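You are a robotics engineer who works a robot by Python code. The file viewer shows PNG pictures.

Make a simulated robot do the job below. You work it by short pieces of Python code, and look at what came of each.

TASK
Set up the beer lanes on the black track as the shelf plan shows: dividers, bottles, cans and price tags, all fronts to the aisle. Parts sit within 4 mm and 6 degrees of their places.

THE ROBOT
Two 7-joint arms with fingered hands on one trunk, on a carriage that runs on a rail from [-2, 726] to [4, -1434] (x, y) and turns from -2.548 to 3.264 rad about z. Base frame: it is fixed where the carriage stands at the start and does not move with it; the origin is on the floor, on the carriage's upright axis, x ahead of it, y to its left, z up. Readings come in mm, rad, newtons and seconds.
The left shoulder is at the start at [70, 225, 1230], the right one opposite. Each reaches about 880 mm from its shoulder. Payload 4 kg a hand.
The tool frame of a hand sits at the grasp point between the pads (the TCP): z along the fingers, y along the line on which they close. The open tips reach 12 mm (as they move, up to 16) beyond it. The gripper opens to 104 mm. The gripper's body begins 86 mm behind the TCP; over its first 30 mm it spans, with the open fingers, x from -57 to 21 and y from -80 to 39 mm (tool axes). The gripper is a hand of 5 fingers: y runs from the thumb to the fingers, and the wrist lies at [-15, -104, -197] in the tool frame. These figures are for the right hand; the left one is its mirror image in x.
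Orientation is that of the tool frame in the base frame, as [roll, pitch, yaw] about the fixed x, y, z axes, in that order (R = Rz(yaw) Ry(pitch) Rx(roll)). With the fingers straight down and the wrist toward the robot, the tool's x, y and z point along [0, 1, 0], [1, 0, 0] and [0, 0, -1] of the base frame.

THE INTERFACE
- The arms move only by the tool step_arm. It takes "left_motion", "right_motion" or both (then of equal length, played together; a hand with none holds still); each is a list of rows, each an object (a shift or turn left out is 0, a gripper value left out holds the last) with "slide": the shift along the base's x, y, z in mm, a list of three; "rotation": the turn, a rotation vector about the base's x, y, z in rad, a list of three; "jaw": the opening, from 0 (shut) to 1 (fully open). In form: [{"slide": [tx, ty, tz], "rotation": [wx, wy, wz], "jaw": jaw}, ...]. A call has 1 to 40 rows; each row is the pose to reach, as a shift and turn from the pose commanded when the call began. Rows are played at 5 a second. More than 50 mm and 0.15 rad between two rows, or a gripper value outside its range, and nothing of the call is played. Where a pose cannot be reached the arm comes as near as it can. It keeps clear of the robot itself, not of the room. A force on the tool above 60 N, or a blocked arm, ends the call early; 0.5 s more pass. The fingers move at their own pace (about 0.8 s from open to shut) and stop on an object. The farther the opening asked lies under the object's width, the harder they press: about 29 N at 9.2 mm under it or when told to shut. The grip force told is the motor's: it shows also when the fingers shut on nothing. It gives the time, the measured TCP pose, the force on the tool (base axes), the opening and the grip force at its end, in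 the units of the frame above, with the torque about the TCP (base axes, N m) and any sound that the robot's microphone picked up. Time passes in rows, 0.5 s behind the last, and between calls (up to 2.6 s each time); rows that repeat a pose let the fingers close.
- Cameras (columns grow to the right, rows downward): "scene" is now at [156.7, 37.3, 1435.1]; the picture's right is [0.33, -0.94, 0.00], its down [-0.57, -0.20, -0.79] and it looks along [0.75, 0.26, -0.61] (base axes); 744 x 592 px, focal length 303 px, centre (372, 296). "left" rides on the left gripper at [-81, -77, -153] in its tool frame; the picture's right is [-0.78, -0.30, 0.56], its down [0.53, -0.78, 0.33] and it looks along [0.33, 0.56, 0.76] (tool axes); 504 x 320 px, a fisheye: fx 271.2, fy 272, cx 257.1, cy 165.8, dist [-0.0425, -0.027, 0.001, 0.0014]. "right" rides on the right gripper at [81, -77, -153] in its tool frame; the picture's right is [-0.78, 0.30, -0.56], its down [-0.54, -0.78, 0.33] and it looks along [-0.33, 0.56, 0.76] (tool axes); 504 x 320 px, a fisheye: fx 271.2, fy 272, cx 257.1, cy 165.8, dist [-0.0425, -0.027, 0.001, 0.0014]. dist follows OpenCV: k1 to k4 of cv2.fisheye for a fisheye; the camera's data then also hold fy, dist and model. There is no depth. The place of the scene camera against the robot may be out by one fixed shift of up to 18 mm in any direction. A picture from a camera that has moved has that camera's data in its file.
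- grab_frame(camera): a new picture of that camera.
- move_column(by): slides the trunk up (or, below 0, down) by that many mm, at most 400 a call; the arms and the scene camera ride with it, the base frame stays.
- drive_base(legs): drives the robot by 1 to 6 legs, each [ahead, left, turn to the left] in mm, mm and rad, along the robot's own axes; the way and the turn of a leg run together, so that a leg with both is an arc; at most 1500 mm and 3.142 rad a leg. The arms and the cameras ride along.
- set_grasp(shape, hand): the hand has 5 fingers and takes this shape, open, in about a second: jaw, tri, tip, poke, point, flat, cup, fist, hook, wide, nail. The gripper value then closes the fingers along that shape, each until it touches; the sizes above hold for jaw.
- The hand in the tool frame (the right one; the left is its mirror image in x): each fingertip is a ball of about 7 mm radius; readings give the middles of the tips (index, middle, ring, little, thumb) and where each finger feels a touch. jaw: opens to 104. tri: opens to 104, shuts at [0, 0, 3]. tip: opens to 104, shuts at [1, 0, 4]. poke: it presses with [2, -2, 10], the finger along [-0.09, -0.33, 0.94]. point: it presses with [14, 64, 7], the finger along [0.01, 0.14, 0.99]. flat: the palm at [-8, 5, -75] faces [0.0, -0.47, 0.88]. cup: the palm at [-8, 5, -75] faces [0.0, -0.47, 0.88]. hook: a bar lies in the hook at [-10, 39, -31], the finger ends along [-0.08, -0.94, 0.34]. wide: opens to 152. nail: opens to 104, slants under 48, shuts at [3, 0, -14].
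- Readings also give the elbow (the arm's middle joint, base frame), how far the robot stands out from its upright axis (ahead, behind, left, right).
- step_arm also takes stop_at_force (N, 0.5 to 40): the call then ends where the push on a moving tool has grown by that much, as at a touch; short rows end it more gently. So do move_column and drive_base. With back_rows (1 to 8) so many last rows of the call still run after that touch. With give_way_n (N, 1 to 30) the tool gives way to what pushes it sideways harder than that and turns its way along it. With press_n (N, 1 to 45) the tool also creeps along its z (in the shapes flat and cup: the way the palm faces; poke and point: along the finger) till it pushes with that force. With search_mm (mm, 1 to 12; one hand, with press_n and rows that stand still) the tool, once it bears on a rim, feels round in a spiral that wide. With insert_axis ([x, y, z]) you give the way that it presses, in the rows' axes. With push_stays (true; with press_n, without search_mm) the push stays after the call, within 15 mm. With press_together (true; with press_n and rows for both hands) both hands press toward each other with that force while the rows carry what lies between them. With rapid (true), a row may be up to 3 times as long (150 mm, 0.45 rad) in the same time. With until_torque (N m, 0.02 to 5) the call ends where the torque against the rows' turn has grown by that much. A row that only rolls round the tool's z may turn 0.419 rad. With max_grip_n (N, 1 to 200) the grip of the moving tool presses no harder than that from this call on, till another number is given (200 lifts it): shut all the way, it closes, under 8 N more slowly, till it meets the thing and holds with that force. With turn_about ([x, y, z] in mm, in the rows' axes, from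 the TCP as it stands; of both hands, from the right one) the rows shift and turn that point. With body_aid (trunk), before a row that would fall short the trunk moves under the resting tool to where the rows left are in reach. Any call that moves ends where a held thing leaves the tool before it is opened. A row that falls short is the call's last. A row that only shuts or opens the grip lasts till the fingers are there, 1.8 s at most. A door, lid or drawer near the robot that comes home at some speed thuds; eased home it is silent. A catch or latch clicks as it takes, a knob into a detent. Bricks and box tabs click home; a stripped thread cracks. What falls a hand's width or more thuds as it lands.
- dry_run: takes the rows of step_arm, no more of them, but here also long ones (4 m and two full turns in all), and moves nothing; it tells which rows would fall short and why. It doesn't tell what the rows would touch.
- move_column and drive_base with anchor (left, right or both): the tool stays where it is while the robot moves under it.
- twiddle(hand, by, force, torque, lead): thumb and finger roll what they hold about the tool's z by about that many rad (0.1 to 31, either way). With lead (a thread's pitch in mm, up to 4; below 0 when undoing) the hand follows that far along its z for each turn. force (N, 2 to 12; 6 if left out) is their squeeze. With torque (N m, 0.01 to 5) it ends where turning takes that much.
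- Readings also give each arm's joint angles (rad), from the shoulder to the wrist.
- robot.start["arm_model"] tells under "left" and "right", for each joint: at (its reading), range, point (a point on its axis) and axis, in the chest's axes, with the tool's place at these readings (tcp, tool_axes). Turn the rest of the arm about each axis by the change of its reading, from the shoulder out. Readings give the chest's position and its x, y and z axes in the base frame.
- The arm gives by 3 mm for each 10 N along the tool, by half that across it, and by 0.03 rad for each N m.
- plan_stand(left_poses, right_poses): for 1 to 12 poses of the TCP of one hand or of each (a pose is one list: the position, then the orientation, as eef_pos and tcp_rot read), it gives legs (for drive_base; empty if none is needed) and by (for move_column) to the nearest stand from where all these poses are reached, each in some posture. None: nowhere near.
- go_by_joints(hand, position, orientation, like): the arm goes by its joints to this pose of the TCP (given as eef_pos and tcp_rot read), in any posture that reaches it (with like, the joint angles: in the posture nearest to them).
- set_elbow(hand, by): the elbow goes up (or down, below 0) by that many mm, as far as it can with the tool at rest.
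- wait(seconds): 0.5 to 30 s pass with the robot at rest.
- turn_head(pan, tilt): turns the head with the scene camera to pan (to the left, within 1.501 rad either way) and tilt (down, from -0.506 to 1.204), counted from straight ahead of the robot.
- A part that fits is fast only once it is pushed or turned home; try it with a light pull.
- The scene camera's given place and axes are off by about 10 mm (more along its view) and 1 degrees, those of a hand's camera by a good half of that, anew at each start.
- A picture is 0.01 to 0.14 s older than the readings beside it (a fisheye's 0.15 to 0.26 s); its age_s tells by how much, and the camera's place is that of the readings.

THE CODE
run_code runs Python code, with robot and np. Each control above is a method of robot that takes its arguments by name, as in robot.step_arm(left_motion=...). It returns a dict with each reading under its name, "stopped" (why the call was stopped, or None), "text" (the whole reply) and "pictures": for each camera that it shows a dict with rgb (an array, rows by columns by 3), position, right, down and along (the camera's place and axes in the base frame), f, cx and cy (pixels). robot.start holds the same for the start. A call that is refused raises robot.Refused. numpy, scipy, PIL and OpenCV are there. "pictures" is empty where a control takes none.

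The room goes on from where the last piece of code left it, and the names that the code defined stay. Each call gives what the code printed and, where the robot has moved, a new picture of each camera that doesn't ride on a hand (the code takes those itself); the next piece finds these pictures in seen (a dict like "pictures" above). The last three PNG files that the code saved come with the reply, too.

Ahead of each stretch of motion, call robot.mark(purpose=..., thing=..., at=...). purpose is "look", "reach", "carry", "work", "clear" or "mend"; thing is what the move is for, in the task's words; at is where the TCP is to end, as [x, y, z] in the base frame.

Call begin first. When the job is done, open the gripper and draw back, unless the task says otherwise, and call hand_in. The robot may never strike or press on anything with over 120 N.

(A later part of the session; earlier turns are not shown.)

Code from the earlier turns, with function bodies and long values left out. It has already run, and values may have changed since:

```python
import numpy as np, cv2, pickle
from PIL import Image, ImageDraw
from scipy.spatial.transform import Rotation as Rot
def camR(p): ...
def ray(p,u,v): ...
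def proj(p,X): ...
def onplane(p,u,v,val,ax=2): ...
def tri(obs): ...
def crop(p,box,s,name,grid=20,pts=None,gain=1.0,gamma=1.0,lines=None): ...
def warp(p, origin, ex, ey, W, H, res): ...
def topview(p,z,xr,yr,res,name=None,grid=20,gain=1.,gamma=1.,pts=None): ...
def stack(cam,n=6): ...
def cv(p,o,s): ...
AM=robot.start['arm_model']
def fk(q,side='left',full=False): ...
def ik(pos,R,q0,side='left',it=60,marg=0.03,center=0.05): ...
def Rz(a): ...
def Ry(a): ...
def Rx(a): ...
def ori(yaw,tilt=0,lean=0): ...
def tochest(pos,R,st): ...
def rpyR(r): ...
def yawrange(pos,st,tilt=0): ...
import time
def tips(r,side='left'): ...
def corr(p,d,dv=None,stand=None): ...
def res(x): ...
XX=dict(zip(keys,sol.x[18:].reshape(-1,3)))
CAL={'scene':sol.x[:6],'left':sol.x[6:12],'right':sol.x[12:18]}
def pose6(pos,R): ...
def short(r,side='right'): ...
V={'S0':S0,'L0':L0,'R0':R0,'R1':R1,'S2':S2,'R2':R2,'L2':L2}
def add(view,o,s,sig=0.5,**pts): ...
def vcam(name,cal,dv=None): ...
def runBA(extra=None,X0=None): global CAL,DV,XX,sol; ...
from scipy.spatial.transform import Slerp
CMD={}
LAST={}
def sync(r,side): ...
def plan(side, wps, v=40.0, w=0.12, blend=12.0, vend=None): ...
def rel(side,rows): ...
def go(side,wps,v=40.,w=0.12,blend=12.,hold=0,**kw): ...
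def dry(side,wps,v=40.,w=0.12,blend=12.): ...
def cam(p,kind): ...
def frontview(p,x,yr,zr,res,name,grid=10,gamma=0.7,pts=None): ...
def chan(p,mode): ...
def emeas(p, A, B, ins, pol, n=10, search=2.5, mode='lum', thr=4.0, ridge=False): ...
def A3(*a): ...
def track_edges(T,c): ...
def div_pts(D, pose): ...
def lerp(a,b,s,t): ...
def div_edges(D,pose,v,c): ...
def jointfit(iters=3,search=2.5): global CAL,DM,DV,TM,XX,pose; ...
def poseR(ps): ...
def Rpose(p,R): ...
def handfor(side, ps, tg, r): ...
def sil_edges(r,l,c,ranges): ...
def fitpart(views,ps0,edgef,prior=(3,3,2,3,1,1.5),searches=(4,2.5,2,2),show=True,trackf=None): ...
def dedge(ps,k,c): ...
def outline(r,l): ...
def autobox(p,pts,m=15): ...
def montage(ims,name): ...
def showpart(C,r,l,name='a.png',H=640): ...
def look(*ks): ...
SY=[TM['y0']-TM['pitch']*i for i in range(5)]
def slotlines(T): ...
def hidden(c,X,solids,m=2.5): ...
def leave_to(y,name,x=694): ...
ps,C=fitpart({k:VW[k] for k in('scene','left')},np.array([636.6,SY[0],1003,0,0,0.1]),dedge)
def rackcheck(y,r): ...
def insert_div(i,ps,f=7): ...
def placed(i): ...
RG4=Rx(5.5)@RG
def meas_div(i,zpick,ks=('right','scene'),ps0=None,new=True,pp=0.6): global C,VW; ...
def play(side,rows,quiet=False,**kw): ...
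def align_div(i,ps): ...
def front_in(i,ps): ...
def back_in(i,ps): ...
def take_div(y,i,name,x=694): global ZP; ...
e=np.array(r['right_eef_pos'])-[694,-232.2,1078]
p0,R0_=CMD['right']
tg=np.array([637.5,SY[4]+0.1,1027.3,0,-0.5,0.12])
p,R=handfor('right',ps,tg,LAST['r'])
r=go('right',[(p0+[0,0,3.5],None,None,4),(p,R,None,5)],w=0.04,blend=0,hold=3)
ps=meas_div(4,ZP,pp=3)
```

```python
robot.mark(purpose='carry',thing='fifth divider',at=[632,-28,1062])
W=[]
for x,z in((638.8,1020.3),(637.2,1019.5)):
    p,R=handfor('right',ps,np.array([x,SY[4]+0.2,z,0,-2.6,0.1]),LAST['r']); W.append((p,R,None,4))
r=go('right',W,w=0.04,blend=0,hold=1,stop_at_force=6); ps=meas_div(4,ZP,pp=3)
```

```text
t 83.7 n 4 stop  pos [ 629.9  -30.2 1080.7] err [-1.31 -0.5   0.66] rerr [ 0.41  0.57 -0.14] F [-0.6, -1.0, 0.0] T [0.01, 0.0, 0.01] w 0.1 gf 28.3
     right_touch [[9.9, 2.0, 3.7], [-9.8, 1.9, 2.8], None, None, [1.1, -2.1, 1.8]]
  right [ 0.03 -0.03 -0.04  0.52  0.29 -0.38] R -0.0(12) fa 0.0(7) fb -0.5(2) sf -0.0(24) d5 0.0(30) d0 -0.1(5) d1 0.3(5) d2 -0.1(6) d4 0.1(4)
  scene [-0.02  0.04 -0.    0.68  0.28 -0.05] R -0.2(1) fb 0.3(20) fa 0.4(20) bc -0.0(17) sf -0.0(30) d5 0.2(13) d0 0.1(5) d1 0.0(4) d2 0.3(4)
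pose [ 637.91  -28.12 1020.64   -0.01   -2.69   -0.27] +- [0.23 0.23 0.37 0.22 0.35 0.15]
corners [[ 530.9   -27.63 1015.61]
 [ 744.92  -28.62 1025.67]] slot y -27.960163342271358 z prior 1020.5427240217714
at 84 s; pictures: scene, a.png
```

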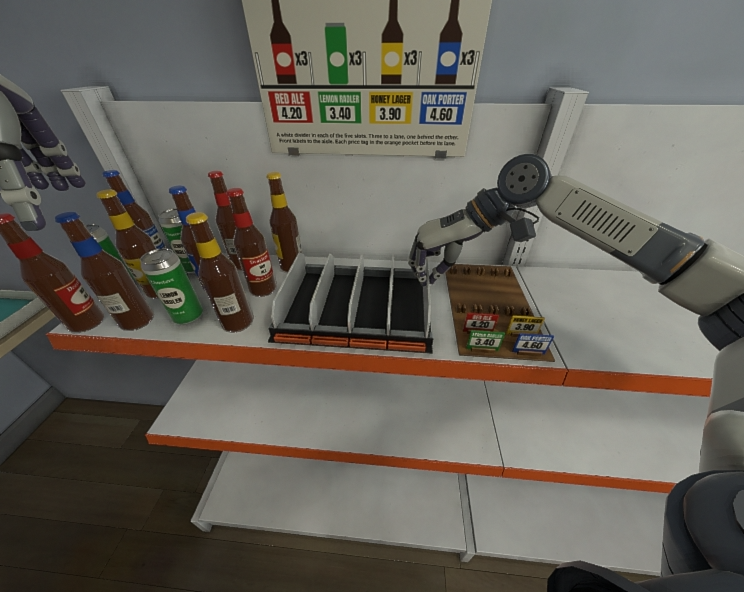

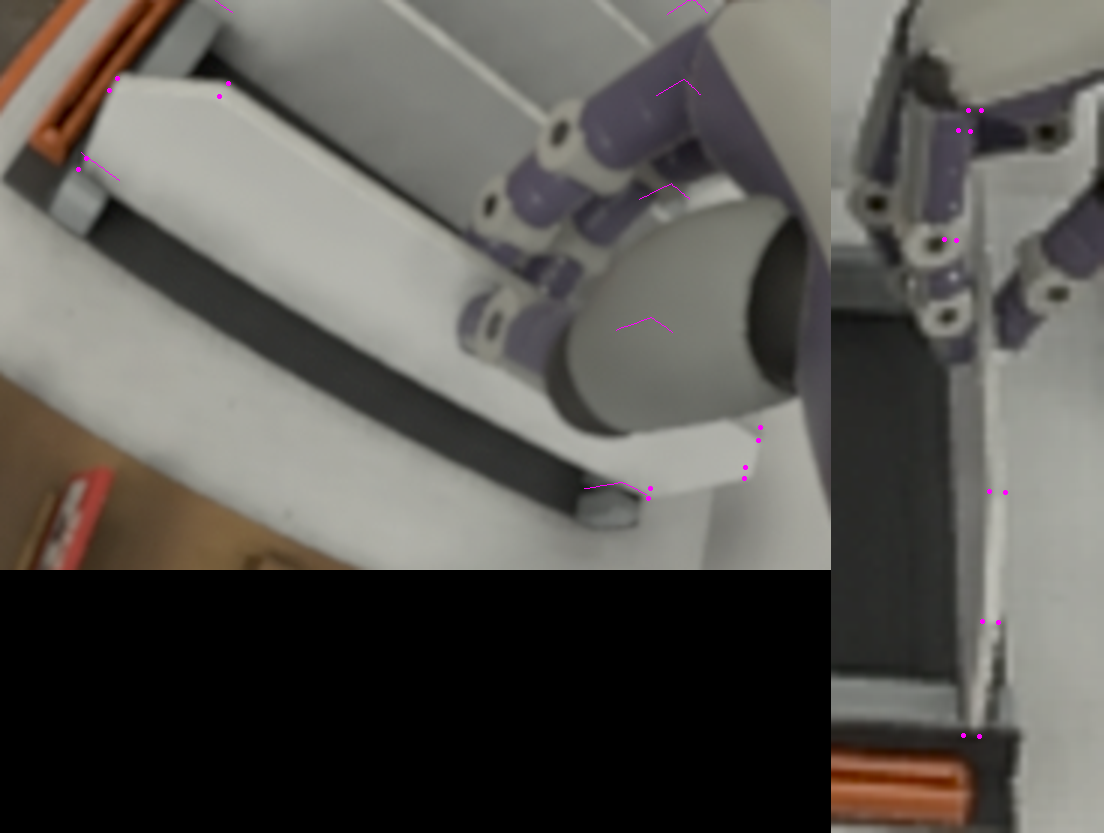

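```python
r=back_in(4,ps); ps=meas_div(4,ZP,pp=3)
```

```text
t 85.5 n 7 stop  pos [ 631.3  -29.3 1060.8] err [-1.74  0.19  1.85] rerr [ 0.38  0.23 -0.25] F [0.9, -0.7, 5.6] T [-0.05, 0.04, 0.0] w 0.1 gf 28.7
     right_touch [[8.3, 1.9, 3.2], [-8.8, 2.0, 3.3], None, None, [1.1, -2.1, 3.2]]
  right [-0.09  0.03 -0.01 -0.23 -0.77 -0.52] R 0.0(12) fa 0.1(6) fb -0.3(3) sf -0.0(22) d5 0.0(29) d0 -0.1(5) d1 0.2(5) d2 -0.1(6) d4 0.2(4)
  scene [ 0.01  0.06  0.05  1.03  0.23 -0.07] R 0.1(1) fb 0.3(20) fa 0.3(20) bc -0.1(16) sf 0.0(30) d5 0.0(11) d0 0.0(4) d1 -0.0(4) d2 0.1(4)
pose [ 636.28  -27.9  1000.79   -0.1     0.17   -0.15] +- [0.24 0.23 0.37 0.22 0.36 0.16]
corners [[ 529.15  -27.61 1001.11]
 [ 743.41  -28.19 1000.48]] slot y -27.960163342271358 z prior 1000.6427240217713
at 86 s; pictures: scene, a.png
```

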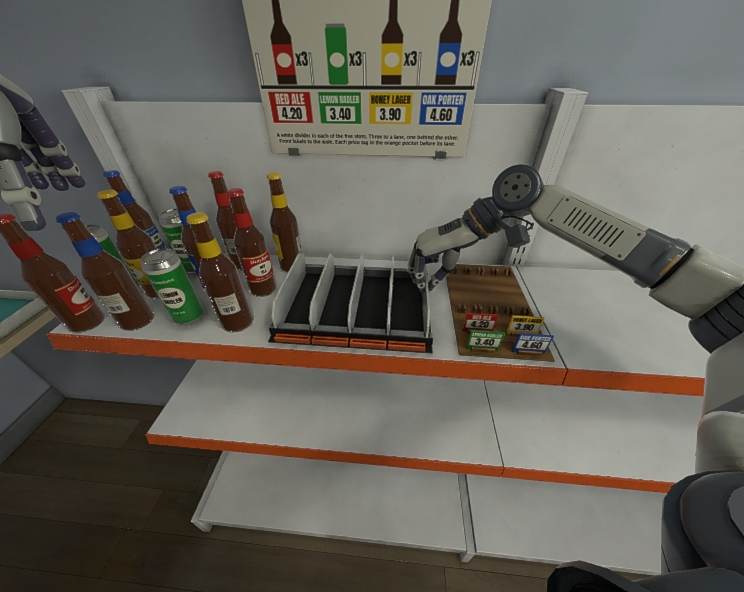

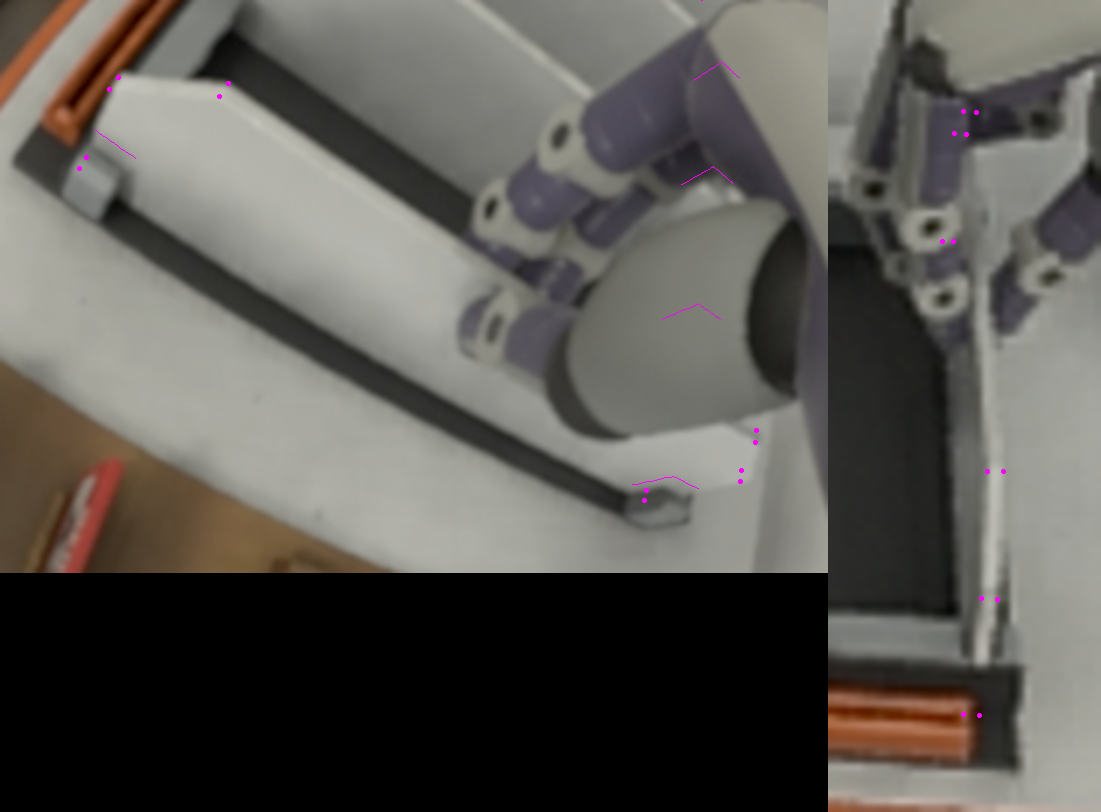

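```python
placed(4)
VC={v:vcam(v,CAL,DV[v]) for v in V}
Rl=C['right']
ims=[topview(p,1015,(500,550),yr,0.1,grid=5,gamma=0.7) for p,yr in((VC['R5'],(160,205)),(VC['L2'],(160,205)),(VC['S2'],(160,205)))]
montage(ims,'a.png')
ims=[topview(p,1015,(500,550),yr,0.1,grid=5,gamma=0.7) for p,yr in((Rl,(-45,0)),(VC['R2'],(-45,0)),(VC['R3'],(-45,0)))]
montage(ims,'b.png')
for k in('R5','L2','S2','R2','R3'): print(k,VC[k]['position'])
print(Rl['position'])
```

```text
R5 [ 537.22  171.05 1246.96]
L2 [ 398.63  279.15 1451.08]
S2 [ 147.5    31.47 1427.96]
R2 [ 522.37 -182.41 1344.  ]
R3 [ 600.58 -185.97 1245.71]
[ 551.84 -126.62 1203.96]
at 86 s; pictures: a.png, b.png
```

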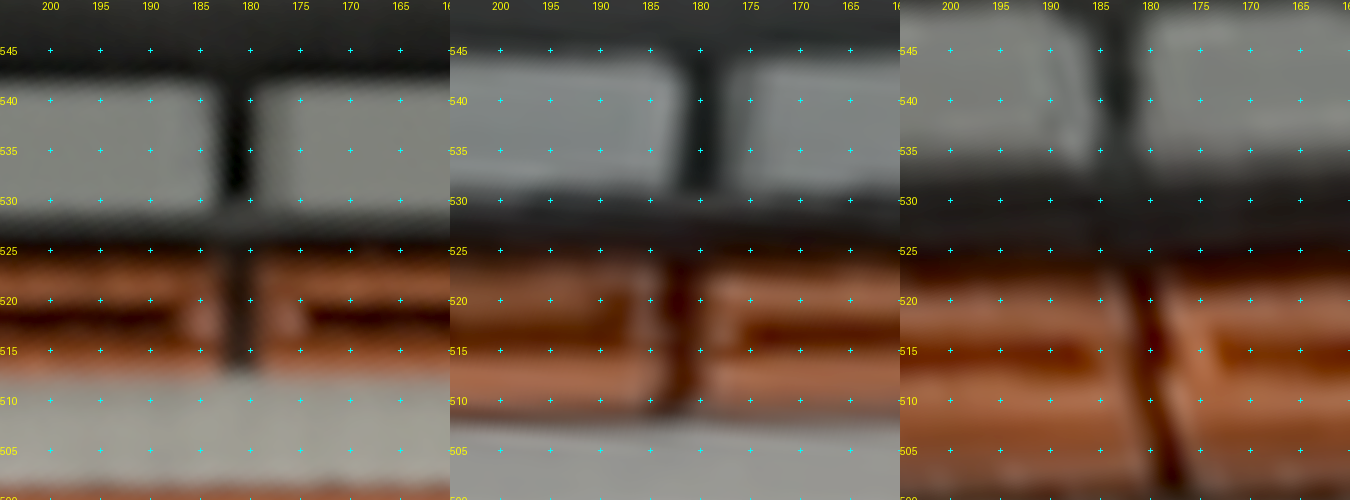

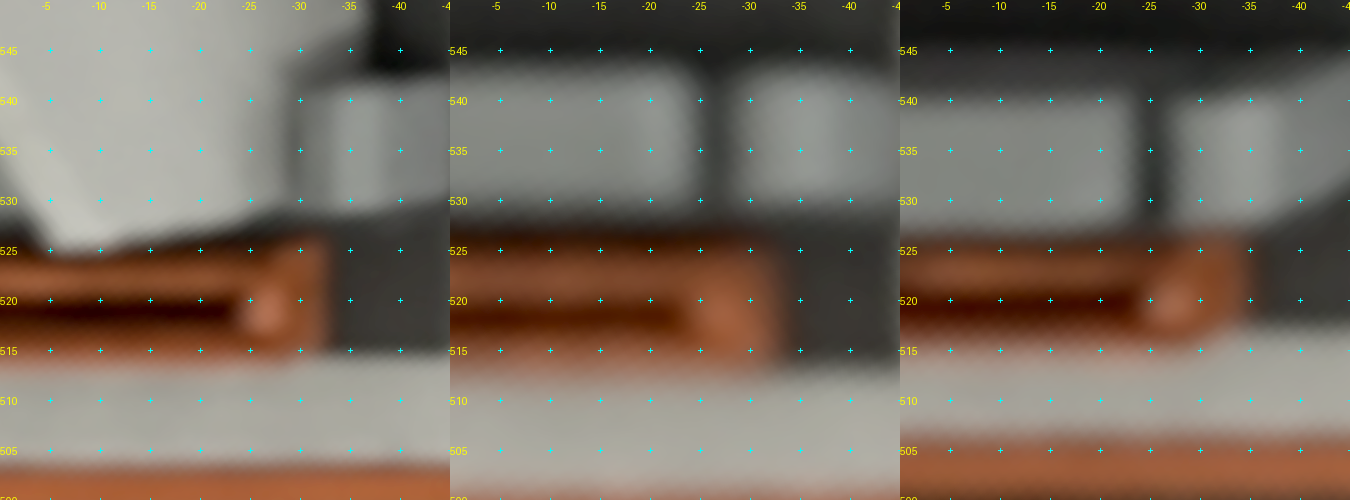

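```python
def merid(p,xy,zr=(985,1245),w=50,res=0.3,lines=None):
    d=np.r_[np.array(xy)-p['position'][:2],0]; d/=np.linalg.norm(d); ex=np.array([d[1],-d[0],0])
    W=int(2*w/res); H=int((zr[1]-zr[0])/res)
    a=warp(p,np.r_[xy,zr[1]]-ex*w,ex,[0,0,-1],W,H,res); a=np.clip(255*(a/255.)**0.7,0,255).astype(np.uint8)
    im=Image.fromarray(a); dr=ImageDraw.Draw(im)
    for z in range(1000,zr[1],20):
        dr.text((0,(zr[1]-z)/res-5),str(z),fill=(255,255,0))
        for s in range(-40,41,10): X=(s+w)/res; Y=(zr[1]-z)/res; dr.line([X-2,Y,X+2,Y],fill=(0,255,255)); dr.line([X,Y-2,X,Y+2],fill=(0,255,255))
    return im
for k in ['yF','rM','yB','rB','bM','yM','bB','bF']: print(k,XX[k])
s2=cv(VC['S2'],(0,160),5); l2=cv(VC['L2'],(180,0),6); s0=cv(VC['S0'],(135,160),6)
print(tri([s2(805,500),l2(698,812),s0(618,535)]),tri([s2(862,282),l2(512,368)]),tri([s2(470,360),l2(165,675)]))
montage([merid(VC['R2'],XX['yB'][:2]),merid(VC['R2'],XX['rM'][:2]),merid(VC['S2'],XX['yB'][:2]),merid(VC['S2'],XX['yF'][:2]),merid(VC['S2'],(567,455))],'a.png')
```

```text
yF [ 556.41  340.74 1223.27]
rM [ 665.82  330.35 1223.12]
yB [ 761.37  292.12 1223.03]
rB [ 759.47  416.18 1223.11]
bM [ 668.93  441.91 1223.22]
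yM [ 638.54  557.5  1223.18]
bB [ 748.07  638.84 1223.13]
bF [ 542.35  544.15 1223.15]
(array([ 569.82,  452.66, 1137.06]), [array([-0.5,  0.2]), array([ 0.4, -0.4]), array([ 0.1, -0. ])]) (array([ 729.6 ,  526.44, 1145.4 ]), [array([ 0.7, -0.3]), array([-0.5,  0.6])]) (array([ 649.39,  650.31, 1142.8 ]), [array([-2.1,  0. ]), array([ 1.3, -0.9])])
at 86 s; pictures: a.png
```

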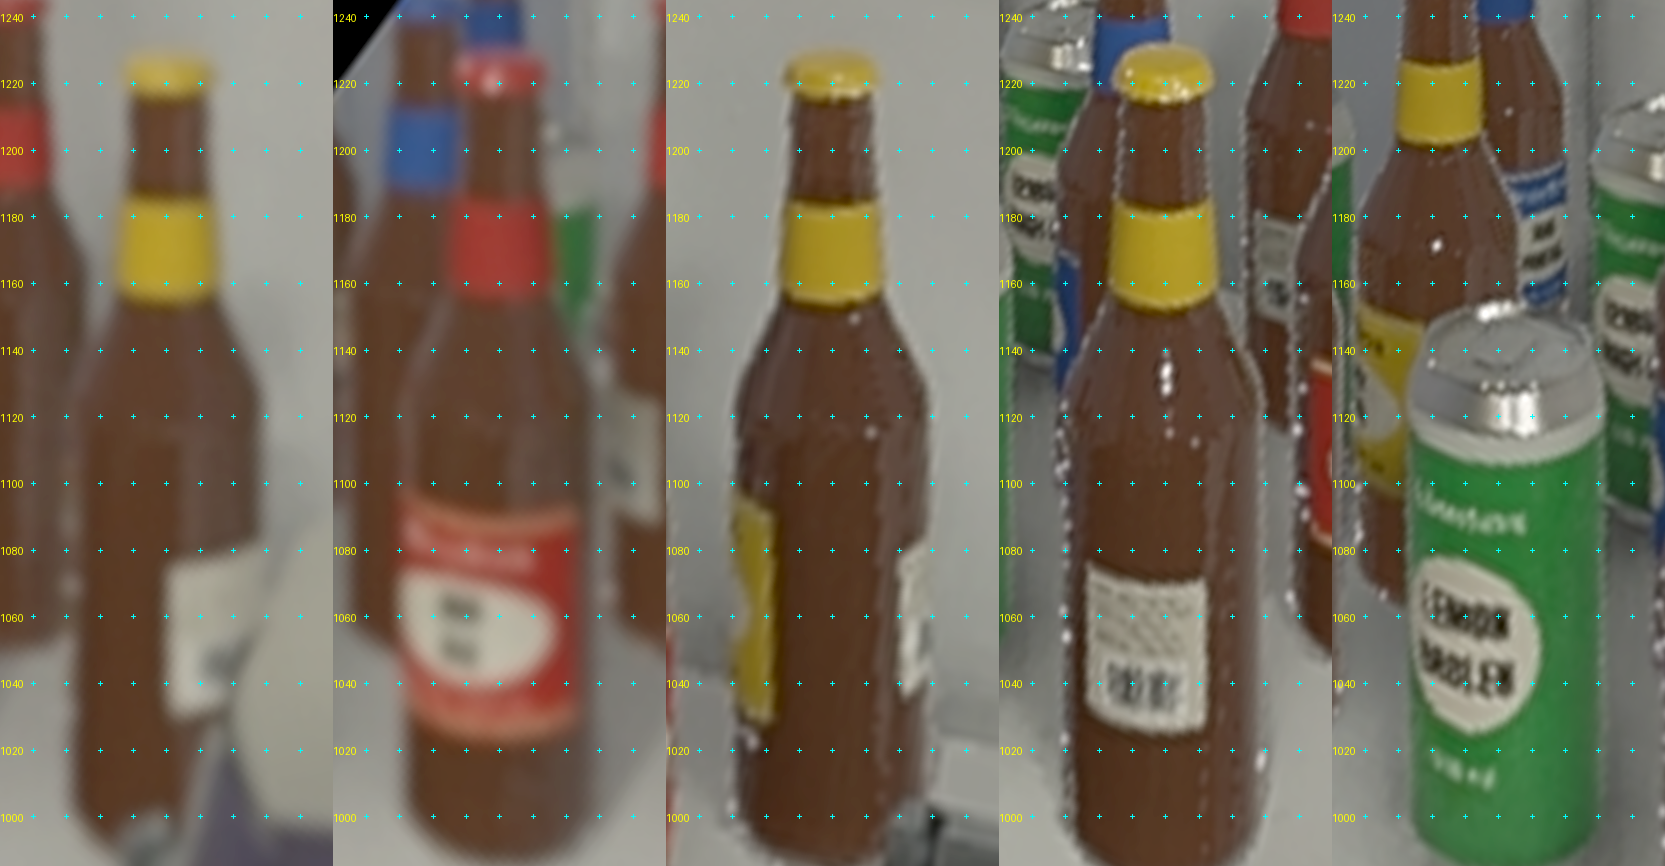

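```python
lib7=r'''
def unwrap(p,xy,z0=998.3,r=29.5,zr=(20,125),res=1.0,ares=1.0,ar=(-180,180),R=None):
    # columns: azimuth a (0 = facing the aisle, CCW positive, drawn growing to the right as seen from outside)
    a=np.radians(np.arange(ar[0],ar[1],ares)); h=np.arange(zr[1],zr[0],-res)
    n=np.stack([-np.cos(a),-np.sin(a),0*a],1); X=r*n[None]+h[:,None,None]*np.array([0,0,1.])
    if R is not None: X=X@R.T; n=n@R.T
    X=X+np.r_[xy,z0]; uv=proj(p,X).astype(np.float32); im=cv2.remap(p['rgb'],uv[...,0],uv[...,1],cv2.INTER_CUBIC)
    d=p['position']-X; cs=(d*n[None]).sum(2)/np.linalg.norm(d[...,:2],axis=2)
    H,W=p['rgb'].shape[:2]; ok=(cs>0.1)&(uv[...,0]>0)&(uv[...,0]<W-1)&(uv[...,1]>0)&(uv[...,1]<H-1)
    im[~ok]=0; return im,cs*ok
'''
exec(lib7); open('lib7.py','w').write(lib7)
G={k:XX[k][:2].copy() for k in ['yF','rM','yB','rB','bM','yM','bB','bF']}
G['rF']=onplane(VC['S2'],27/5-.5,160+308/5-.5,1223)[:2]
G['c1']=A3(569.8,452.7); G['c2']=A3(729.6,526.4); G['c3']=A3(649.4,650.3)
print(G)
rows=[]
for k in G:
    row=[]
    for v in('S2','L2','R2','S0'):
        im,_=unwrap(VC[v],G[k]); im=Image.fromarray(np.clip(255*(im/255.)**.7,0,255).astype(np.uint8)); d=ImageDraw.Draw(im)
        for a in range(-180,180,30): d.line([a+180,0,a+180,5],fill=(255,255,0)); d.text((a+180-8,5),str(a),fill=(255,255,0))
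        d.text((0,90),k+' '+v,fill=(0,255,255)); row.append(np.array(im))
    rows.append(np.hstack(row))
Image.fromarray(np.vstack(rows)).save('a.png')
```

```text
{'yF': array([556.41, 340.74]), 'rM': array([665.82, 330.35]), 'yB': array([761.37, 292.12]), 'rB': array([759.47, 416.18]), 'bM': array([668.93, 441.91]), 'yM': array([638.54, 557.5 ]), 'bB': array([748.07, 638.84]), 'bF': array([542.35, 544.15]), 'rF': array([529.06, 639.12]), 'c1': array([569.8, 452.7]), 'c2': array([729.6, 526.4]), 'c3': array([649.4, 650.3])}
at 86 s; pictures: a.png
```

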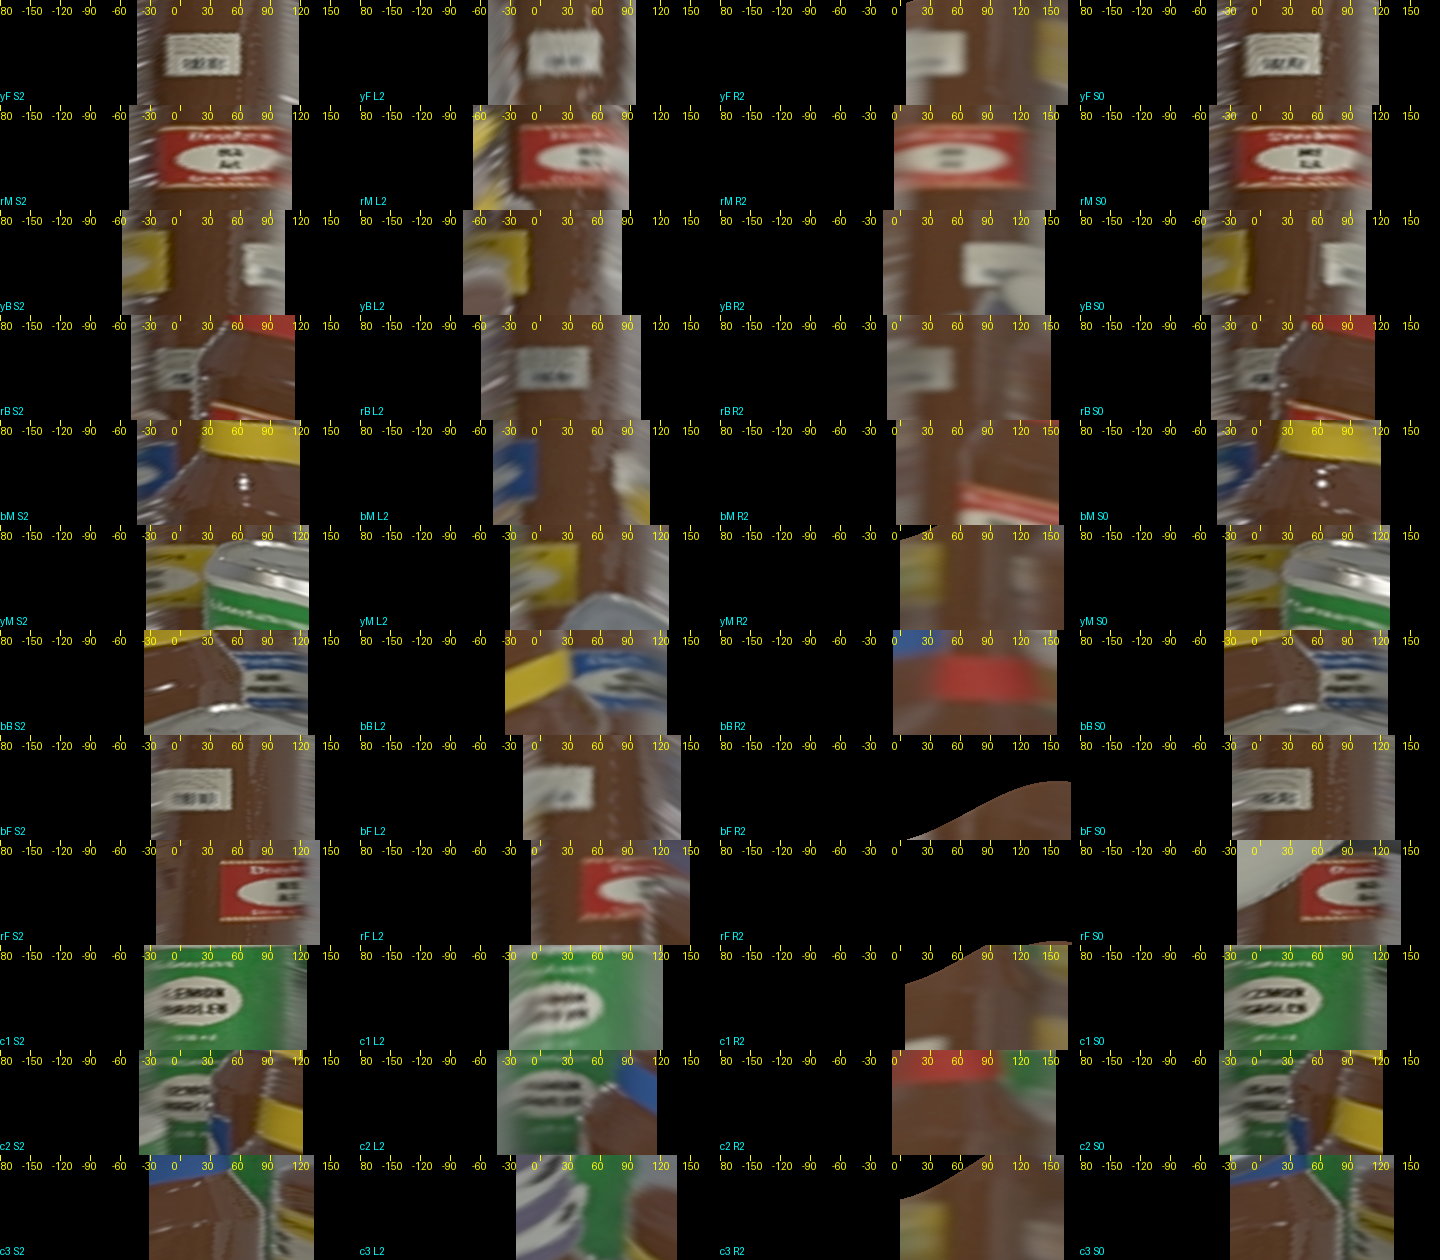

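```python
for k in XX:
    if k[0]=='p': print(k,XX[k],end='; ')
print()
print('shelf back edge',onplane(VC['S2'],262+700/8,250+78/8,998.3),onplane(VC['L0'],240+300/5,20+585/5,998.3),onplane(VC['R5'],240+790/8,220+445/8,998.3),onplane(VC['R3'],1030/3,200/3,998.3),onplane(VC['L2'],1400/3,142/3,998.3))
print('poster BL',tri([(VC['S2'],260+88/7,80+525/7),(VC['R2'],330+562/6,468/6),(VC['R3'],1318/3,92/3),(VC['S0'],340+55/6,90+428/6)]))
print('poster BR',tri([(VC['S2'],260+1432/7,80+547/7),(VC['R1'],1218/3,160/3),(VC['S0'],340+1238/6,90+523/6)]))
montage([crop(VC['S2'],(50,75,200,260),4,'a.png',gamma=.8),crop(VC['L2'],(120,0,300,110),5,'a.png',gamma=.8)],'a.png')
crop(VC['R5'],(200,0,504,200),4,'b.png',gamma=.8)
```

```text
p1a [ 850.53  307.01 1357.91]; p1b [ 848.05  221.42 1357.99]; p1c [ 848.23  221.5  1304.74]; p1d [ 850.    306.74 1304.21]; p2a [ 849.51  204.77 1357.96]; p2b [ 851.1   120.98 1357.89]; p2c [ 848.1   120.54 1304.53]; p2d [ 848.42  204.93 1304.63]; p3a [ 850.95  104.55 1358.02]; p3b [ 849.74   20.   1357.96]; p3c [ 849.47   20.   1304.61]; p3d [ 849.03  103.96 1304.42]; p4a [ 850.28    3.32 1357.96]; p4b [ 850.25  -81.3  1357.96]; p4c [ 849.42  -81.56 1304.53]; p4d [ 847.55    3.28 1304.53]; 
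shelf back edge [814.   155.52 998.3 ] [812.16 128.92 998.3 ] [816.15 273.04 998.3 ] [813.97 351.64 998.3 ] [812.16 109.42 998.3 ]
poster BL (array([ 852.54,  323.67, 1243.23]), [array([-0.2, -0.5]), array([0.4, 1.3]), array([-1.1, -1. ]), array([-0. , -0.3])])
poster BR (array([ 853.56, -100.17, 1243.45]), [array([-0.2,  0.1]), array([ 0.1, -0. ]), array([0.2, 0.1])])
at 86 s; pictures: a.png, b.png
```

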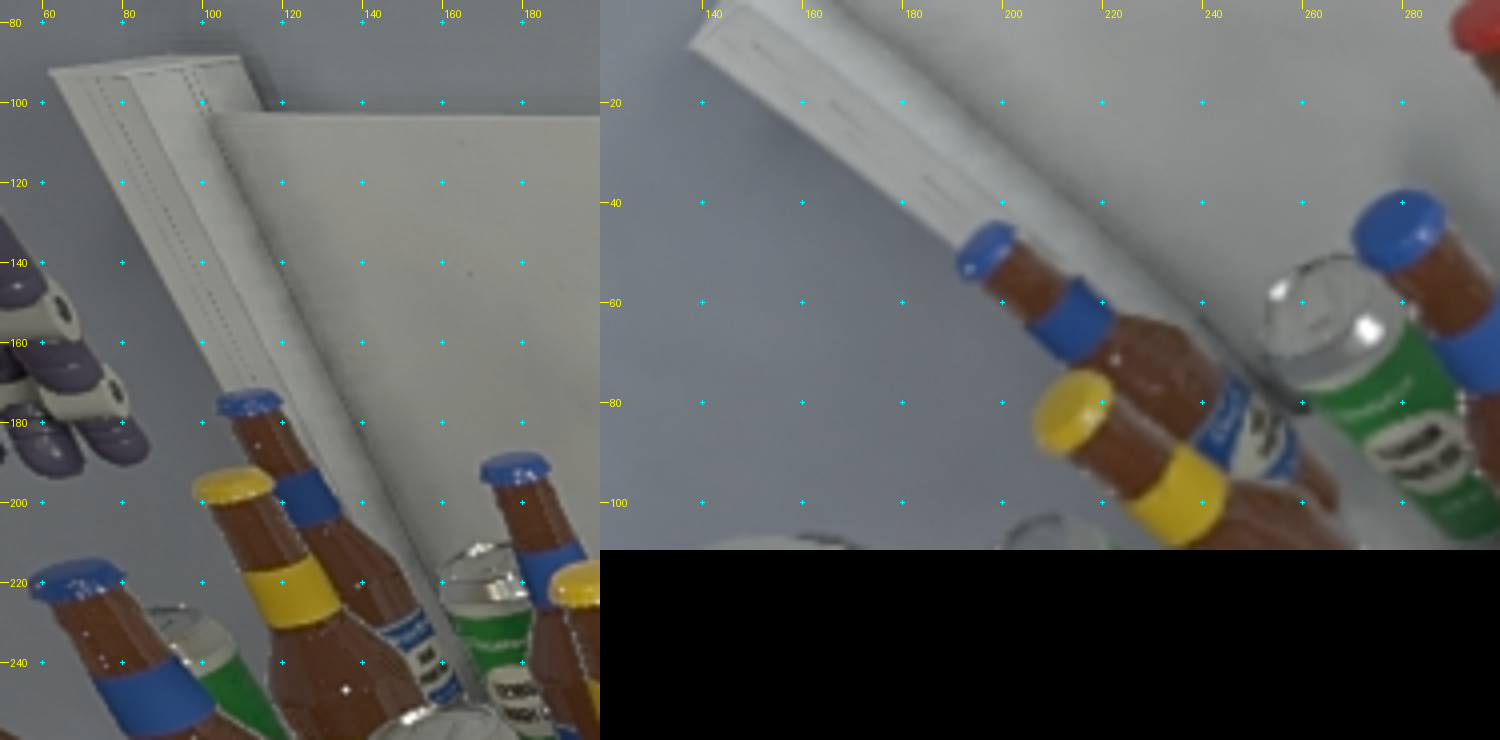

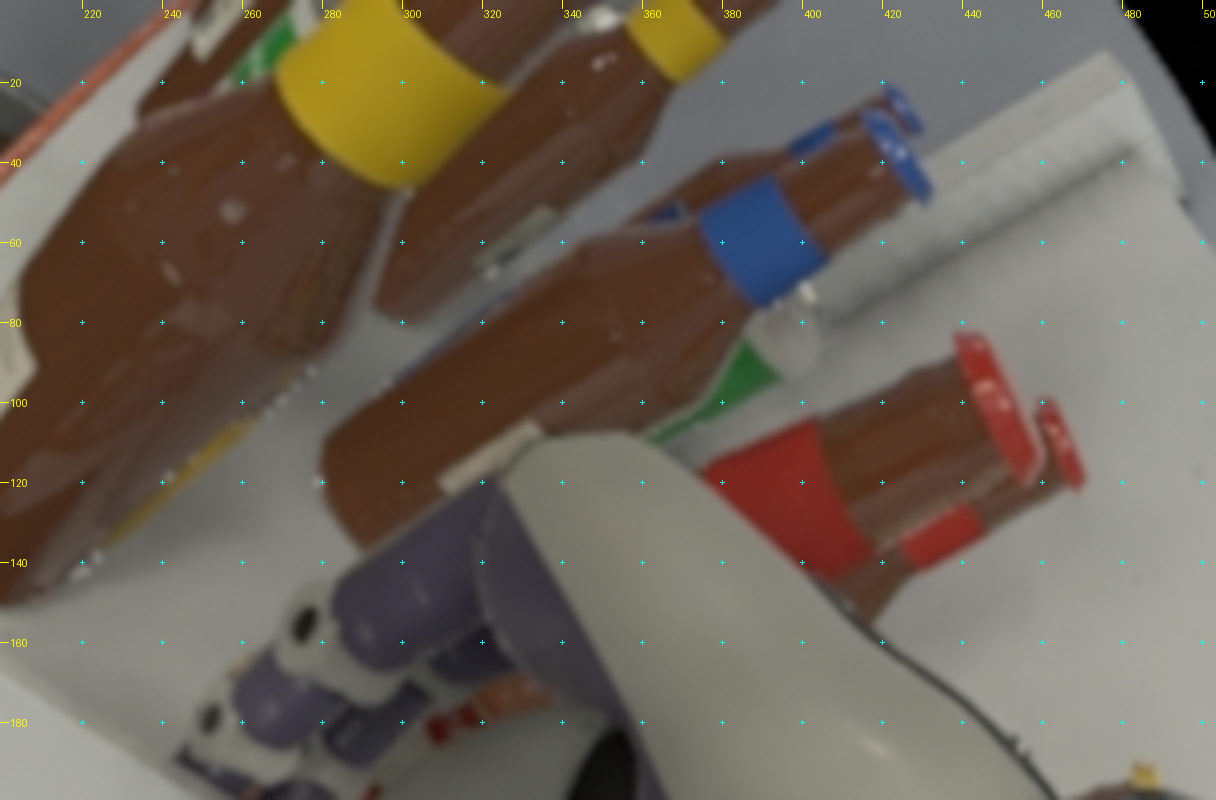

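```python
lib8=r'''
BP=np.array([[0,0],[29.5,0],[29.5,128],[15.5,160],[12,219],[14.5,220],[14,228],[0,228.]])
CP=np.array([[0,0],[29,0],[29,133],[25,145],[0,145.]])
def sdf_rev(P,base,prof):
    q=np.c_[np.hypot(P[:,0]-base[0],P[:,1]-base[1]),P[:,2]-base[2]]; d=np.full(len(P),1e9)
    for a,b in zip(prof[:-1],prof[1:]):
        t=np.clip((q-a)@(b-a)/((b-a)@(b-a)),0,1); d=np.minimum(d,np.linalg.norm(q-a-t[:,None]*(b-a),axis=1))
    ins=(q[:,1]>0)&(q[:,1]<prof[-1,1])&(q[:,0]<np.interp(q[:,1],prof[1:-1,1],prof[1:-1,0]))
    return np.where(ins,-d,d)
def sdf_box(P,lo,hi):
    q=np.maximum(np.array(lo)-P,P-np.array(hi)); return np.linalg.norm(np.maximum(q,0),axis=1)+np.minimum(q.max(1),0)
def hand_spheres(w):
    h=w/2; ch=[[(-8,h+7,3.5,8),(-8,h+14,-11,9),(-8,h*.6+26,-35,9.5),(-10,30,-80,13)],[(9,h+7,4,8),(9,h+20,-10,9),(9,h*.6+39,-35,9.5),(10,30,-80,12)],
      [(26,-4,-35,9),(26,20,-33,10),(29,27,-78,12)],[(38,-5,-45,9),(40,15,-42,10),(46,20,-80,12)],
      [(0,-h-7,3,9),(0,-h*.75-21,-19,11),(0,-h*.5-32,-47,13),(0,-h*.3-32,-70,16),(0,-32,-93,17)],
      [(-5,20,-88,18),(-5,-50,-125,18)],[(16,20,-88,18),(16,-50,-125,18)],[(39,15,-88,18),(36,-50,-125,18)],
      [(15,-62,-140,34),(15,-85,-170,32),(15,-104,-197,48)],[(-88,-88,-167,30),(-30,-85,-165,18)]]
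    S=[]
    for c in ch:
        c=np.array(c,float)
        for a,b in zip(c[:-1],c[1:]): S+=list(np.linspace(a,b,4))
    return np.array(S)
def boxes():
    B={'wall':((848,-1e3,0),(900,1e3,2000)),'post':((812,685,0),(900,735,1400)),'post2':((812,-315,0),(900,-265,1400))}
    for i,y in enumerate(SY): B['div%d'%i]=((529,y-2,1000),(744,y+2,1069))
    return B
def clear_pts(P,rad,objs,skip=(),bx=None):
    best=(1e9,None)
    for k,b in objs.items():
        if k in skip: continue
        d=(sdf_rev(P,b,CP if k[0]=='c' else BP)-rad).min()
        if d<best[0]: best=(d,k)
    for k,(lo,hi) in (boxes() if bx is None else bx).items():
        if k in skip: continue
        d=(sdf_box(P,lo,hi)-rad).min()
        if d<best[0]: best=(d,k)
    return best
def surf(k):
    prof=CP if k[0]=='c' else BP; hs=np.r_[np.linspace(0,128,6),140,150,160,190,219,228]; hs=hs[hs<=prof[-1,1]]
    a=np.radians(np.arange(0,360,15)); r=np.interp(hs,prof[1:-1,1],prof[1:-1,0])
    return np.vstack([np.c_[rr*np.cos(a),rr*np.sin(a),0*a+h] for h,rr in zip(hs,r)]+[[[0,0,0]]])
def dense(rows,p0=None,n=3):
    out=[]
    for a,b in zip(rows[:-1],rows[1:]):
        s=Slerp([0,1],Rot.from_matrix([a[1],b[1]]))
        for t in np.arange(n)/n: out.append((a[0]+(b[0]-a[0])*t,s(t).as_matrix(),a[2]+(b[2]-a[2])*t))
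    return out+[rows[-1]]
def check(rows,objs,held=None,gz=None,skip=(),w=None):
    bh=(1e9,); bo=(1e9,)
    for i,(p,R,j) in enumerate(dense(rows)):
        S=hand_spheres(j*104 if w is None else w); d=clear_pts(p+S[:,:3]@R.T,S[:,3],objs,(held,)+tuple(skip))
        if d[0]<bh[0]: bh=(round(d[0],1),d[1],i/3)
        if held:
            d=clear_pts(surf(held)+p-[0,0,gz],0,objs,(held,))
            if d[0]<bo[0]: bo=(round(d[0],1),d[1],i/3)
    return bh,bo
def ikpath(rows,st,q):
    worst=0; mm=9; Q=[]; rg=np.array(AM['left']['range']); ez=1e9
    for n,(p,R,j) in enumerate(rows):
        q,e,er=ik(*tochest(p,R,st),q,it=100 if n==0 else 20); worst=max(worst,e,er*200); Q.append(q)
    Q=np.array(Q); return worst,np.minimum(Q-rg[:,0],rg[:,1]-Q).min(0),Q
'''
exec(lib8); open('lib8.py','w').write(lib8)
LY=[(SY[i]+SY[i+1])/2 for i in range(4)]; LX=[700.8,637.8,574.8]; print(LY)
AL=dict(yF=-156,rM=50,yB=-81,rB=-167,bM=-75,yM=-34,bB=88,bF=-165,rF=113,c1=13,c2=8)
SEQ=[('bM',3,0,-45,242),('bB',3,1,35,242),('bF',3,2,-100,242),('yM',2,0,-20,242),('yB',2,1,-50,85),('yF',2,2,-95,85),('rM',0,0,10,85),('rB',0,1,-90,85),('rF',0,2,45,160)]
GZ_=212
def simple_rows(k,lane,row,yaw,lift,n=12):
    a=np.r_[G[k],998.3+GZ_]; b=A3(LX[row],LY[lane],1002.7+GZ_); y1=yaw-AL[k]
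    R=[(a,ori(yaw),0),(a+[0,0,lift/2],ori(yaw),0)]
    for t in np.linspace(0,1,n):
        p=a+(b-a)*t; p[2]+=lift if t<0.6 else lift+(85-lift)*(t-.6)/.4; R.append((p,ori(yaw+(y1-yaw)*t),0))
    return R+[(b,ori(y1),0)]
ql=np.array(AM['left']['at'])
for stn in [(150,-40,1420),(200,-45,1420),(200,-45,1360),(230,-55,1420),(180,-30,1400)]:
    print(stn)
    for s in SEQ:
        w,m,Q=ikpath(simple_rows(*s),stn,[1.2,.6,-1,1.5,1.2,-1.4,.9]); print('  ',s[0],round(w,1),m)
```

```text
[np.float64(216.66955482421645), np.float64(146.77534963379134), np.float64(76.88114444336627), np.float64(6.986939252941184)]
(150, -40, 1420)
   bM 0.1 [0.06 0.03 1.05 0.75 0.83 0.42 0.95]
   bB 0.0 [0.36 0.32 1.26 0.63 1.16 0.62 2.11]
   bF 18.0 [0.03 0.03 0.97 0.35 0.28 0.03 0.21]
   yM 0.0 [0.29 0.22 0.98 0.65 0.98 0.56 1.12]
   yB 0.1 [1.11 0.95 0.76 0.56 1.01 0.07 0.89]
   yF 0.1 [0.8  0.51 0.41 0.13 0.61 0.04 0.25]
   rM 0.0 [1.86 0.64 1.53 0.42 1.36 0.74 1.63]
   rB 0.0 [0.46 0.23 1.69 0.5  0.72 0.17 0.35]
   rF 0.0 [1.33 0.03 0.95 0.34 1.04 0.47 1.74]
(200, -45, 1420)
   bM 0.1 [0.05 0.03 1.04 0.71 0.9  0.49 0.93]
   bB 0.0 [0.35 0.32 1.19 0.62 1.21 0.61 1.95]
   bF 20.8 [0.03 0.03 0.96 0.34 0.37 0.03 0.2 ]
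   yM 0.0 [0.28 0.2  0.98 0.64 0.97 0.54 1.08]
   yB 0.1 [1.07 0.87 0.71 0.56 1.02 0.06 0.84]
   yF 0.1 [0.8  0.48 0.39 0.12 0.64 0.04 0.21]
   rM 0.0 [1.85 0.61 1.52 0.37 1.39 0.7  1.53]
   rB 0.1 [0.53 0.58 0.13 0.47 0.57 0.03 0.28]
   rF 158.6 [0.03 0.03 0.47 0.28 0.97 0.03 0.03]
(200, -45, 1360)
   bM 0.1 [0.15 0.03 1.2  0.77 0.93 0.31 1.01]
   bB 0.0 [0.45 0.35 1.31 0.69 1.08 0.51 2.07]
   bF 17.5 [0.03 0.03 1.14 0.5  0.06 0.03 0.24]
   yM 0.0 [0.4  0.2  1.14 0.76 1.02 0.42 1.2 ]
   yB 0.1 [0.85 0.88 0.61 0.62 1.07 0.06 0.89]
   yF 0.1 [0.61 0.48 0.33 0.19 0.61 0.03 0.28]
   rM 0.0 [1.62 0.62 1.65 0.38 1.35 0.55 1.66]
   rB 0.1 [0.61 0.16 1.76 0.53 0.72 0.1  0.39]
   rF 0.0 [0.71 0.03 1.16 0.35 1.01 0.12 2.13]
(230, -55, 1420)
   bM 0.0 [0.2  0.14 0.97 0.66 0.89 0.51 0.87]
   bB 0.0 [0.55 0.23 0.98 0.56 1.27 0.55 1.94]
   bF 0.1 [0.15 0.03 0.94 0.3  0.34 0.03 0.18]
   yM 0.1 [0.46 0.03 0.85 0.58 0.44 0.45 1.05]
   yB 0.1 [0.95 0.64 0.64 0.49 0.94 0.04 0.8 ]
   yF 0.1 [0.59 0.26 0.3  0.07 0.67 0.03 0.16]
   rM 0.0 [1.86 0.37 1.33 0.32 1.33 0.78 1.46]
   rB 0.1 [0.68 0.33 0.99 0.41 0.58 0.19 0.26]
   rF 130.4 [0.03 0.03 0.4  0.26 1.09 0.03 0.03]
(180, -30, 1400)
   bM 0.1 [0.98 0.76 0.75 0.84 0.93 0.15 1.14]
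   bB 0.1 [1.15 0.89 1.18 0.81 1.51 0.11 2.05]
   bF 90.8 [0.03 0.03 1.19 0.49 0.38 0.03 0.3 ]
   yM 6.9 [0.03 0.03 1.27 0.78 1.04 0.48 1.24]
   yB 0.0 [1.06 1.   0.72 0.75 1.34 0.16 0.93]
   yF 0.1 [0.85 0.8  0.44 0.27 0.66 0.09 0.35]
   rM 0.0 [1.51 1.13 1.38 0.5  1.48 0.35 1.74]
   rB 0.1 [0.81 1.13 0.41 0.63 1.03 0.05 0.38]
   rF 0.0 [1.76 0.23 1.21 0.36 1.18 0.59 1.57]
at 86 s; pictures: none, as the robot has not moved
```

```python
t=time.time()
RNG=dict(bM=(-60,-40,-20),bB=(20,40,60),bF=(-90,-75,-60),yM=(-20,0),yB=(-60,-40),yF=(-85,-70,-55),rM=(10,30),rB=(-90,-75),rF=(40,60,80))
for stn in [(150,-25,1400),(200,-30,1400),(130,-35,1400),(220,-35,1380)]:
    print(stn)
    for s in SEQ:
        o=[]
        for y in RNG[s[0]]:
            w,m,Q=ikpath(simple_rows(s[0],s[1],s[2],y,s[4],n=9),stn,[1.2,.6,-1,1.5,1.2,-1.4,.9]); o.append('%d: err %.0f m %.2f j%d el %.2f'%(y,w,m.min(),m.argmin()+1,Q[:,3].min()))
        print('  ',s[0],' | '.join(o))
print(time.time()-t)
```

```text
(150, -25, 1400)
   bM -60: err 0 m 0.09 j6 el 1.15 | -40: err 0 m 0.18 j6 el 1.08 | -20: err 0 m 0.09 j6 el 0.82
   bB 20: err 0 m 0.23 j6 el 0.83 | 40: err 0 m 0.15 j6 el 0.87 | 60: err 0 m 0.05 j6 el 0.78
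   bF -90: err 107 m 0.03 j2 el 1.18 | -75: err 112 m 0.03 j2 el 1.28 | -60: err 0 m 0.03 j7 el 0.92
   yM -20: err 0 m 0.15 j6 el 1.35 | 0: err 41 m 0.03 j2 el 1.48
   yB -60: err 0 m 0.18 j6 el 1.15 | -40: err 0 m 0.11 j6 el 1.34
   yF -85: err 0 m 0.10 j6 el 1.50 | -70: err 0 m 0.08 j6 el 1.37 | -55: err 0 m 0.03 j7 el 1.25
   rM 10: err 0 m 0.38 j6 el 1.63 | 30: err 0 m 0.19 j6 el 1.71
   rB -90: err 0 m 0.06 j6 el 0.44 | -75: err 0 m 0.05 j6 el 0.76
   rF 40: err 0 m 0.32 j2 el 1.90 | 60: err 0 m 0.36 j2 el 1.89 | 80: err 0 m 0.31 j4 el 1.83
(200, -30, 1400)
   bM -60: err 0 m 0.11 j6 el 1.20 | -40: err 0 m 0.17 j6 el 1.00 | -20: err 0 m 0.08 j6 el 0.70
   bB 20: err 0 m 0.16 j6 el 1.04 | 40: err 0 m 0.06 j6 el 1.06 | 60: err 0 m 0.03 j6 el 0.99
   bF -90: err 111 m 0.03 j2 el 1.34 | -75: err 115 m 0.03 j2 el 1.44 | -60: err 123 m 0.03 j2 el 1.45
   yM -20: err 19 m 0.03 j2 el 1.48 | 0: err 42 m 0.03 j2 el 1.47
   yB -60: err 0 m 0.16 j6 el 1.26 | -40: err 0 m 0.10 j6 el 1.42
   yF -85: err 0 m 0.09 j6 el 1.43 | -70: err 0 m 0.06 j6 el 1.30 | -55: err 0 m 0.03 j7 el 1.18
   rM 10: err 0 m 0.32 j6 el 1.67 | 30: err 0 m 0.14 j6 el 1.75
   rB -90: err 0 m 0.06 j6 el 0.74 | -75: err 0 m 0.04 j6 el 0.97
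   rF 40: err 0 m 0.23 j2 el 1.97 | 60: err 0 m 0.27 j2 el 2.01 | 80: err 0 m 0.26 j2 el 1.94
(130, -35, 1400)
   bM -60: err 0 m 0.03 j6 el 1.16 | -40: err 0 m 0.07 j6 el 1.35 | -20: err 35 m 0.03 j2 el 1.37
   bB 20: err 0 m 0.26 j1 el 0.79 | 40: err 0 m 0.25 j2 el 0.86 | 60: err 0 m 0.03 j6 el 0.80
   bF -90: err 35 m 0.03 j2 el 1.10 | -75: err 42 m 0.03 j2 el 1.21 | -60: err 55 m 0.03 j2 el 1.32
   yM -20: err 0 m 0.15 j2 el 1.30 | 0: err 0 m 0.06 j2 el 1.44
   yB -60: err 0 m 0.08 j6 el 1.27 | -40: err 0 m 0.07 j6 el 1.44
   yF -85: err 0 m 0.04 j6 el 1.73 | -70: err 0 m 0.03 j7 el 1.62 | -55: err 8 m 0.03 j3 el 1.52
   rM 10: err 0 m 0.47 j4 el 1.75 | 30: err 0 m 0.25 j6 el 1.84
   rB -90: err 0 m 0.03 j6 el 0.57 | -75: err 0 m 0.03 j6 el 0.84
   rF 40: err 0 m 0.06 j2 el 1.83 | 60: err 0 m 0.13 j2 el 1.85 | 80: err 0 m 0.17 j2 el 1.81
(220, -35, 1380)
   bM -60: err 0 m 0.06 j6 el 1.22 | -40: err 0 m 0.10 j6 el 1.02 | -20: err 86 m 0.03 j2 el 1.29
   bB 20: err 0 m 0.11 j2 el 1.07 | 40: err 0 m 0.04 j6 el 1.08 | 60: err 0 m 0.03 j6 el 1.01
   bF -90: err 89 m 0.03 j2 el 1.35 | -75: err 95 m 0.03 j2 el 1.45 | -60: err 104 m 0.03 j2 el 1.38
   yM -20: err 0 m 0.03 j2 el 1.46 | 0: err 21 m 0.03 j2 el 1.40
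   yB -60: err 0 m 0.12 j6 el 1.31 | -40: err 0 m 0.09 j6 el 1.47
   yF -85: err 0 m 0.07 j6 el 1.43 | -70: err 0 m 0.05 j6 el 1.31 | -55: err 0 m 0.03 j7 el 1.20
   rM 10: err 0 m 0.26 j6 el 1.71 | 30: err 0 m 0.06 j6 el 1.77
   rB -90: err 0 m 0.03 j6 el 0.84 | -75: err 0 m 0.03 j6 el 1.04
   rF 40: err 0 m 0.14 j2 el 1.99 | 60: err 0 m 0.19 j2 el 2.02 | 80: err 0 m 0.17 j2 el 1.96
17.549471378326416
at 86 s; pictures: none, as the robot has not moved
```

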